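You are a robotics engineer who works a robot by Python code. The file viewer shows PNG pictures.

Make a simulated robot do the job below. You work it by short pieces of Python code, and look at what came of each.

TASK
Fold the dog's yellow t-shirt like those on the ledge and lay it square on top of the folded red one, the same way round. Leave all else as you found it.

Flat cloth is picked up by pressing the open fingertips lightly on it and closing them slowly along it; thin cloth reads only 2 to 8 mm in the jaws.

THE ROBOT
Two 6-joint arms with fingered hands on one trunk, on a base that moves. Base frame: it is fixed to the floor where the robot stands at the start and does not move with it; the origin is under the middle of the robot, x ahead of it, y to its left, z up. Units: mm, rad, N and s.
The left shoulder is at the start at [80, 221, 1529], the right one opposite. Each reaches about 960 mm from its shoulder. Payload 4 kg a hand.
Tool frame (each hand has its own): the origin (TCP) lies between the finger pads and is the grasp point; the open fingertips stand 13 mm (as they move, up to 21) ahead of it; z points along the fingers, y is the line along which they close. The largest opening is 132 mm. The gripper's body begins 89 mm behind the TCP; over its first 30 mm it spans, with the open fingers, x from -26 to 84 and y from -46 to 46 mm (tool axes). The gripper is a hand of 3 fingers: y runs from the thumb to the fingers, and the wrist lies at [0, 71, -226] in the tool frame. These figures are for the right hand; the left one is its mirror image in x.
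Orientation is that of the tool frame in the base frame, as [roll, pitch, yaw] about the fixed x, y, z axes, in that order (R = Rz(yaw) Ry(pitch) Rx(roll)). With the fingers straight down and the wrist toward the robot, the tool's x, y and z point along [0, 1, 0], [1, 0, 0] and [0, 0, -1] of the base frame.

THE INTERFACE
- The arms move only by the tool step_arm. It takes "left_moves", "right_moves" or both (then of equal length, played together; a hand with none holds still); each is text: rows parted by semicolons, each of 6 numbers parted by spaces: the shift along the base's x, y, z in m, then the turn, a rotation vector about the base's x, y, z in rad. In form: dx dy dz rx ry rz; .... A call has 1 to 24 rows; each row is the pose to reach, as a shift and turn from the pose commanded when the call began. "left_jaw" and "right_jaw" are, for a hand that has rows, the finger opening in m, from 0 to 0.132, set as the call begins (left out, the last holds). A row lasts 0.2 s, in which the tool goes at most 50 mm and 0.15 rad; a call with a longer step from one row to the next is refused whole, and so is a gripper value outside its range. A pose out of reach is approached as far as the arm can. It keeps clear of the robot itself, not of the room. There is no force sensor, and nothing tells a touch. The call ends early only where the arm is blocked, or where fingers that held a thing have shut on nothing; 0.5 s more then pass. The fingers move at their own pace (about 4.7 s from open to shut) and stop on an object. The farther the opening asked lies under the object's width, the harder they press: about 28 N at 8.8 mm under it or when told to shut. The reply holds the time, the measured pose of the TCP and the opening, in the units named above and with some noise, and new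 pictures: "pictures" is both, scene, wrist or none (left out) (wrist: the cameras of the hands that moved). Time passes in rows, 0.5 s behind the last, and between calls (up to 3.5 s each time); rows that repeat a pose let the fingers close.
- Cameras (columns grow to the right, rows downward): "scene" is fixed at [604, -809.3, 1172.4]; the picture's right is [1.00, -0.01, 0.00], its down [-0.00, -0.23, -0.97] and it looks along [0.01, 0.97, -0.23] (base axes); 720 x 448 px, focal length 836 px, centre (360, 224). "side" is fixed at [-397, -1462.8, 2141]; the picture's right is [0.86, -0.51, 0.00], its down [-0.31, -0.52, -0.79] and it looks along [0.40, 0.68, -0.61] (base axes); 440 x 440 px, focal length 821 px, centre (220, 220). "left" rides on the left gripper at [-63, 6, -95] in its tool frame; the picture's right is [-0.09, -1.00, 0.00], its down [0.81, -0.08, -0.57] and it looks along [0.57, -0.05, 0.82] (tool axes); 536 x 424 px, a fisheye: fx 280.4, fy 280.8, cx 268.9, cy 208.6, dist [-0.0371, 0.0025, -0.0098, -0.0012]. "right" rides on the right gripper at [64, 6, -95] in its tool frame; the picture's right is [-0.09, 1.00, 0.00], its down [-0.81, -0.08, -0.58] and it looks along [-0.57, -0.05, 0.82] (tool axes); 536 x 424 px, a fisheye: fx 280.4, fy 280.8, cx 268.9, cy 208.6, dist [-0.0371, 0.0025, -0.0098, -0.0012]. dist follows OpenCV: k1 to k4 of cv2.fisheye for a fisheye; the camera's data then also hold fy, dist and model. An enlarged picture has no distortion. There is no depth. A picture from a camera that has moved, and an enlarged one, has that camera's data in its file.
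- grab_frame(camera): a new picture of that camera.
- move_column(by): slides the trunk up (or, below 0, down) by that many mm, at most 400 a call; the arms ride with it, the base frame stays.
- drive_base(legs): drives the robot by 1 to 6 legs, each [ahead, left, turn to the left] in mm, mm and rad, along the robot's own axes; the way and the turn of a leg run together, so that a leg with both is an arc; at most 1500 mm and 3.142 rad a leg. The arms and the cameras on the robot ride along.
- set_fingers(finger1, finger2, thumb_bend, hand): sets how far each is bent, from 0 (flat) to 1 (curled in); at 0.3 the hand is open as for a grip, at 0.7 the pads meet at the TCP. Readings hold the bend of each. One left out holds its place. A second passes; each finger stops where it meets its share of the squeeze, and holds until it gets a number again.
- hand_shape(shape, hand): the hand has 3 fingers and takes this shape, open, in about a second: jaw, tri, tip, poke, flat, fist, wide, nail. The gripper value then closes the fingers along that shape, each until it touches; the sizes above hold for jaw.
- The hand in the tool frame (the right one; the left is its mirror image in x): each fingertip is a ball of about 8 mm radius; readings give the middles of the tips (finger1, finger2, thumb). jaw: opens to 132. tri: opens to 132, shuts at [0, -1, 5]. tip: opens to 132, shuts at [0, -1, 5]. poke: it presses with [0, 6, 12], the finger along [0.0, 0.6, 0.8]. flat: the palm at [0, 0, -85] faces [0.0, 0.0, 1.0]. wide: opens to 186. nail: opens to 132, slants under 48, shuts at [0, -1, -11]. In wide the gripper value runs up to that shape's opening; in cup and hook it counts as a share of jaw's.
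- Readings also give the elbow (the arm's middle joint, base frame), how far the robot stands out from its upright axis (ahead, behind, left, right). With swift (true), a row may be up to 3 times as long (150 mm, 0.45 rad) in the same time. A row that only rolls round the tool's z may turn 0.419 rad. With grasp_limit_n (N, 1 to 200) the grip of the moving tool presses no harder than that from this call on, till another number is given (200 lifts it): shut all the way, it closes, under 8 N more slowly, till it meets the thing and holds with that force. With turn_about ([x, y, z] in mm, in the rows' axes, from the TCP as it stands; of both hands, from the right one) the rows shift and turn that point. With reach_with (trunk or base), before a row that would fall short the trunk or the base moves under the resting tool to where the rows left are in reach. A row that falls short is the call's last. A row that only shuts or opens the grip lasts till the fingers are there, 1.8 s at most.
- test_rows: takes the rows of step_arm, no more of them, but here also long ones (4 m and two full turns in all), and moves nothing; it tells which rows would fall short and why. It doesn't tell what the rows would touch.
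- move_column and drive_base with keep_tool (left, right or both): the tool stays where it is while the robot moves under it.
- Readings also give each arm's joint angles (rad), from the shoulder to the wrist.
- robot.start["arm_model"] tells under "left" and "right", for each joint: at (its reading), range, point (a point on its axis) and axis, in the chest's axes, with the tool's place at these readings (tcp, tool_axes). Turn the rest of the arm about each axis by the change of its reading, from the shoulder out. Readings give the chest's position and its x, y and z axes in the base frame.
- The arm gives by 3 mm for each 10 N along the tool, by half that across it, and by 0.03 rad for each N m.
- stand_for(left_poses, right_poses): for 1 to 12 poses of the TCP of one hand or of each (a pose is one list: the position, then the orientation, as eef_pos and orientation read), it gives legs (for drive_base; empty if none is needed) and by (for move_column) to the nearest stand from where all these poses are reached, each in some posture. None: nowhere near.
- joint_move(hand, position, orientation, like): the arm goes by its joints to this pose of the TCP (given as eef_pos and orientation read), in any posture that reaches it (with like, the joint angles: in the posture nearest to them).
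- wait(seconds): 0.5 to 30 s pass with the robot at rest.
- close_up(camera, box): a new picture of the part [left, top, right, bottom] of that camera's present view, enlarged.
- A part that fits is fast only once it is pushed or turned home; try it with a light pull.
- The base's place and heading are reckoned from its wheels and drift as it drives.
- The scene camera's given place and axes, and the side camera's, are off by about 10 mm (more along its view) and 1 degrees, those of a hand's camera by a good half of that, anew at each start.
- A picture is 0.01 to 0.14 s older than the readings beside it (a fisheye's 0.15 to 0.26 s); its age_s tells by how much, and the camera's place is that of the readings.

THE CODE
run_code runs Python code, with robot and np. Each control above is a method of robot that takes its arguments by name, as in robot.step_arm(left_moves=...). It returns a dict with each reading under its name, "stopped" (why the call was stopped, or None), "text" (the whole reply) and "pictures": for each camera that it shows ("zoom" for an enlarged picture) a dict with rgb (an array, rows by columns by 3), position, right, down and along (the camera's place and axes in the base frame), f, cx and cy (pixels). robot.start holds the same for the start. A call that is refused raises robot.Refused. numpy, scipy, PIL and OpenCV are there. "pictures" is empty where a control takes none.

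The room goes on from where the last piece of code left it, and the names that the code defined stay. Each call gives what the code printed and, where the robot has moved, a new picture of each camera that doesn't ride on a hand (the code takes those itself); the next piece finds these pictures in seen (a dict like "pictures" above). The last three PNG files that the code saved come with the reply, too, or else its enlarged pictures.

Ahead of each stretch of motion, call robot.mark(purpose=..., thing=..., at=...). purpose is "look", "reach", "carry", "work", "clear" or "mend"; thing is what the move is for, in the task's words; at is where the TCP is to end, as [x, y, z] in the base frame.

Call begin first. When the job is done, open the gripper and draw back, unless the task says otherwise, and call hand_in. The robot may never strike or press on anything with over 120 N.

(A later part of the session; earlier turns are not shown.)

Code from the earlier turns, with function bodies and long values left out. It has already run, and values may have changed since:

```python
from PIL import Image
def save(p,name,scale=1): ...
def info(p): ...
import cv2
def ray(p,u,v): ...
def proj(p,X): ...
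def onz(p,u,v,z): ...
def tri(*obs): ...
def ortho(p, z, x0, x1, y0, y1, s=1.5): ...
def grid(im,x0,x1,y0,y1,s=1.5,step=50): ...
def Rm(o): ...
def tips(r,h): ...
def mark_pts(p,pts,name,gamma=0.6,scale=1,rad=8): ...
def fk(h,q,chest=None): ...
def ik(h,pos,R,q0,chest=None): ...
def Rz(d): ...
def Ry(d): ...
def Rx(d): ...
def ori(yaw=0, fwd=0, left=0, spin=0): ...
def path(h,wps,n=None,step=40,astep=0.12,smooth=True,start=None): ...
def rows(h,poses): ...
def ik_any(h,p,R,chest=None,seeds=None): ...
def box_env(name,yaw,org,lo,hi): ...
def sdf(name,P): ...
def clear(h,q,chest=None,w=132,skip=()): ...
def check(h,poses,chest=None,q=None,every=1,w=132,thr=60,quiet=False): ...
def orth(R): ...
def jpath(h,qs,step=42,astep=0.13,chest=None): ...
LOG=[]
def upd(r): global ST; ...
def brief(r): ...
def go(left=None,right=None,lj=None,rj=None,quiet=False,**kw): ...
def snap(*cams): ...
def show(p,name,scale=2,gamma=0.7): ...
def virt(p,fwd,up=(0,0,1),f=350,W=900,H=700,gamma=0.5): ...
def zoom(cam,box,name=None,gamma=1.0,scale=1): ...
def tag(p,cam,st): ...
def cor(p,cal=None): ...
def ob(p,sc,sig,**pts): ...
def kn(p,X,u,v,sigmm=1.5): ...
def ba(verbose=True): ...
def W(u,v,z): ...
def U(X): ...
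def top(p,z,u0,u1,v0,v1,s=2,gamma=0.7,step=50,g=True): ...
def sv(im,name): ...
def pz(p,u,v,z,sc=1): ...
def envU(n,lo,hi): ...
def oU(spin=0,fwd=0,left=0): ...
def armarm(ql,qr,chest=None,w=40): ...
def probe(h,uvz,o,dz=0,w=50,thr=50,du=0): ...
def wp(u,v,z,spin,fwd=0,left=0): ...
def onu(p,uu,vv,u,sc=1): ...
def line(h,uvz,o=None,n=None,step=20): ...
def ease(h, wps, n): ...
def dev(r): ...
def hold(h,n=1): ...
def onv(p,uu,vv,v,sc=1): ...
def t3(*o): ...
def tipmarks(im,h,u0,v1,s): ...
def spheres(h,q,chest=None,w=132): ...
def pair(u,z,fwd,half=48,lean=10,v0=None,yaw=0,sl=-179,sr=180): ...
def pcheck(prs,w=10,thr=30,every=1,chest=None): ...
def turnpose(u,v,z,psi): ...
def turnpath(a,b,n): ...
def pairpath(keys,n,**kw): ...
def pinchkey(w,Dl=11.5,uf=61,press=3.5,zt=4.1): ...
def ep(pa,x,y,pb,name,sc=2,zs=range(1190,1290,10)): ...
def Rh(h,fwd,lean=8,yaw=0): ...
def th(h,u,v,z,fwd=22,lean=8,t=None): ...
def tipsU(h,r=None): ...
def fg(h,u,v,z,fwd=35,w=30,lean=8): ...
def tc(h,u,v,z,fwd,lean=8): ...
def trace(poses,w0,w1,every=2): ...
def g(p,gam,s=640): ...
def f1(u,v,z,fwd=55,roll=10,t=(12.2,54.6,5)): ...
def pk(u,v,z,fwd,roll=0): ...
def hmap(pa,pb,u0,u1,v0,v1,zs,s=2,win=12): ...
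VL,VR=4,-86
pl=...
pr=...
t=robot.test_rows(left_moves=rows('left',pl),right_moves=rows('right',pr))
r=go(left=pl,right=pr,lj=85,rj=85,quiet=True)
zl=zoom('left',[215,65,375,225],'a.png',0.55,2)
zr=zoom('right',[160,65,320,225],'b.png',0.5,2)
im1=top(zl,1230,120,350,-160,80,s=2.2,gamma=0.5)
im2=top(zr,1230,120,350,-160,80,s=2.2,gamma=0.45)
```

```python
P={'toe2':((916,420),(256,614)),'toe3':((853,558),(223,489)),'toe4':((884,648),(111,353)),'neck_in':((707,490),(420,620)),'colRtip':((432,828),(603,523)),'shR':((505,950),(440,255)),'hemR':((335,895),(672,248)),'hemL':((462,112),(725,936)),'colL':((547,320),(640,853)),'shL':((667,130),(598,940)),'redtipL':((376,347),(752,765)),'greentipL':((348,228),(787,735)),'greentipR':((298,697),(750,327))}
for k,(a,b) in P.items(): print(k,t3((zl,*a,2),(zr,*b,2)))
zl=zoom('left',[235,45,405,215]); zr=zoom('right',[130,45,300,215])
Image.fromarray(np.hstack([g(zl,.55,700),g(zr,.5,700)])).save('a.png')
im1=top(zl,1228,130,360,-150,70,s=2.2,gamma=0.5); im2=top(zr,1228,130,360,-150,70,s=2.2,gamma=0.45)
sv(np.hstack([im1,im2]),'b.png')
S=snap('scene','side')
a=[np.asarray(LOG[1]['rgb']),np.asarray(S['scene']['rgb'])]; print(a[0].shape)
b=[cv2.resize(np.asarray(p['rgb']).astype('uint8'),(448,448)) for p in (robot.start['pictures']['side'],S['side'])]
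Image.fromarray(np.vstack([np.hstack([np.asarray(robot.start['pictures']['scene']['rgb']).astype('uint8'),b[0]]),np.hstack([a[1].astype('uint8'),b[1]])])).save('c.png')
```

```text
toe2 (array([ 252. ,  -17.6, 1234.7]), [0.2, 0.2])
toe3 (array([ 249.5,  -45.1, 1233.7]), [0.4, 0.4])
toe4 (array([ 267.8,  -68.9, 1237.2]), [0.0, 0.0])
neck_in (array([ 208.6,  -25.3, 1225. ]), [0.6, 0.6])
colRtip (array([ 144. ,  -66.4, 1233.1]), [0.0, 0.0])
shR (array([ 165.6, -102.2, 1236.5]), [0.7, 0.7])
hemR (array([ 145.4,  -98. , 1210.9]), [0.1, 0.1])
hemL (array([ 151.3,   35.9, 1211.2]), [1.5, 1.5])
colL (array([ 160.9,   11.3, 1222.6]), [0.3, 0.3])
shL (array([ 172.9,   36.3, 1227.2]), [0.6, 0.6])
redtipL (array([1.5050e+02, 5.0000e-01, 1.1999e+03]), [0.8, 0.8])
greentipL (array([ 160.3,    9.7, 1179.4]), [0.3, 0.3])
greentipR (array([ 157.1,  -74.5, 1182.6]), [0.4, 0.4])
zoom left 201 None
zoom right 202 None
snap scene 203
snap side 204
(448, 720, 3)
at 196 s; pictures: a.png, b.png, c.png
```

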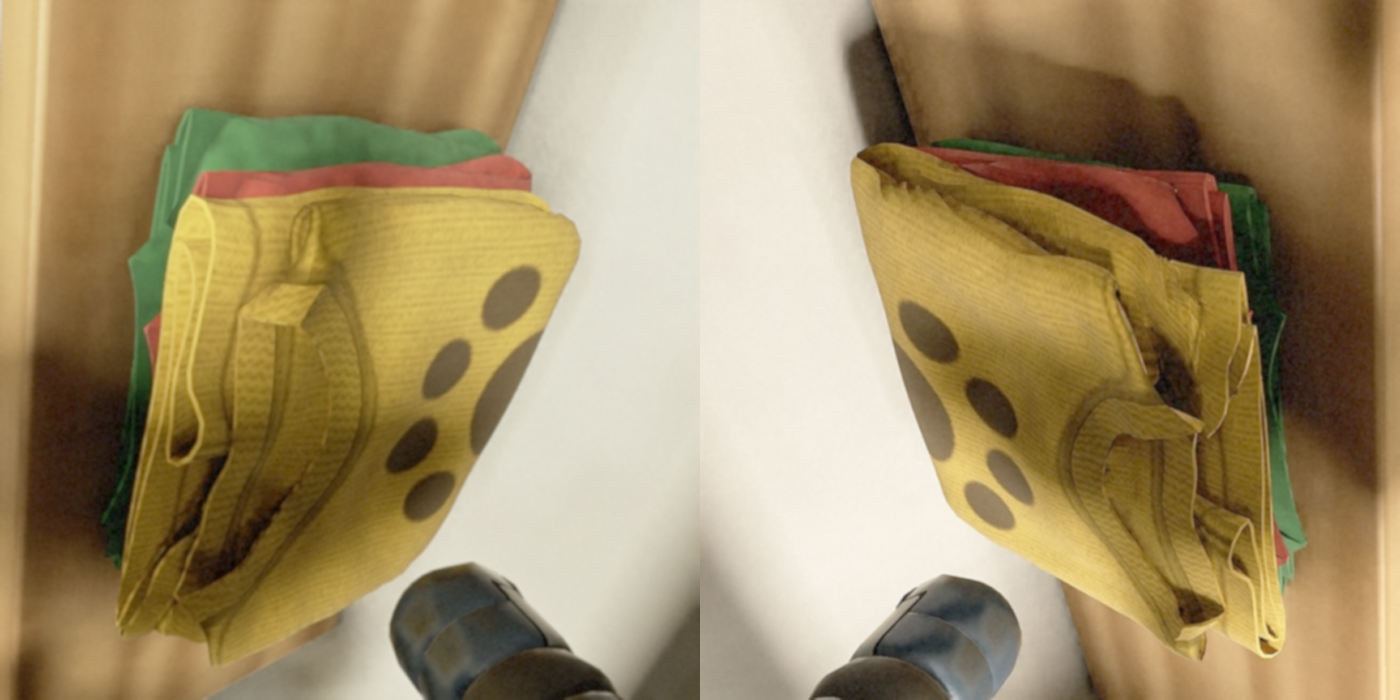

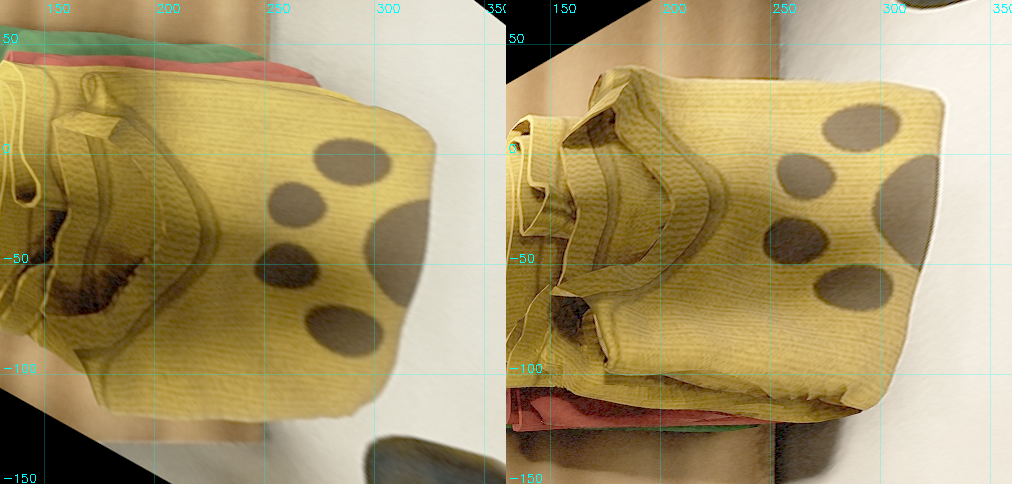

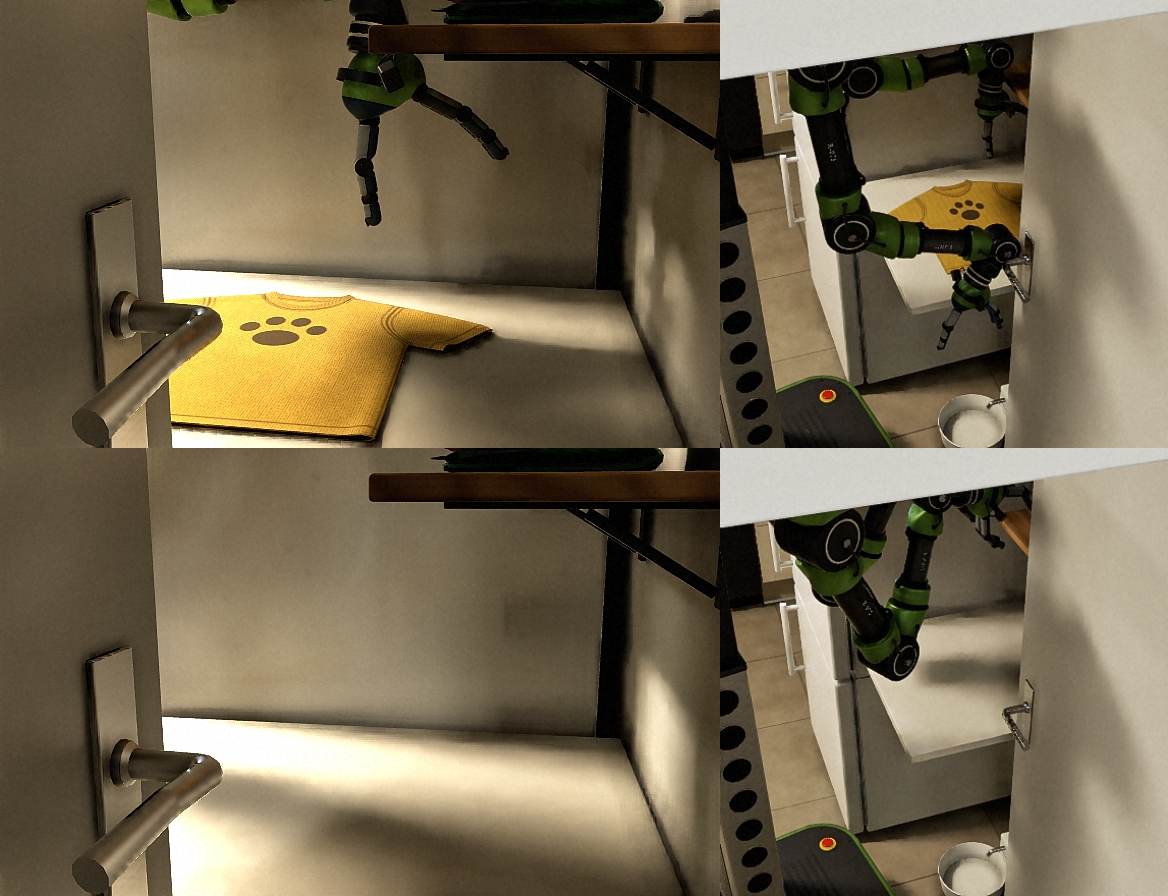

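Request:
hand_in()

```text
Handed in.
```

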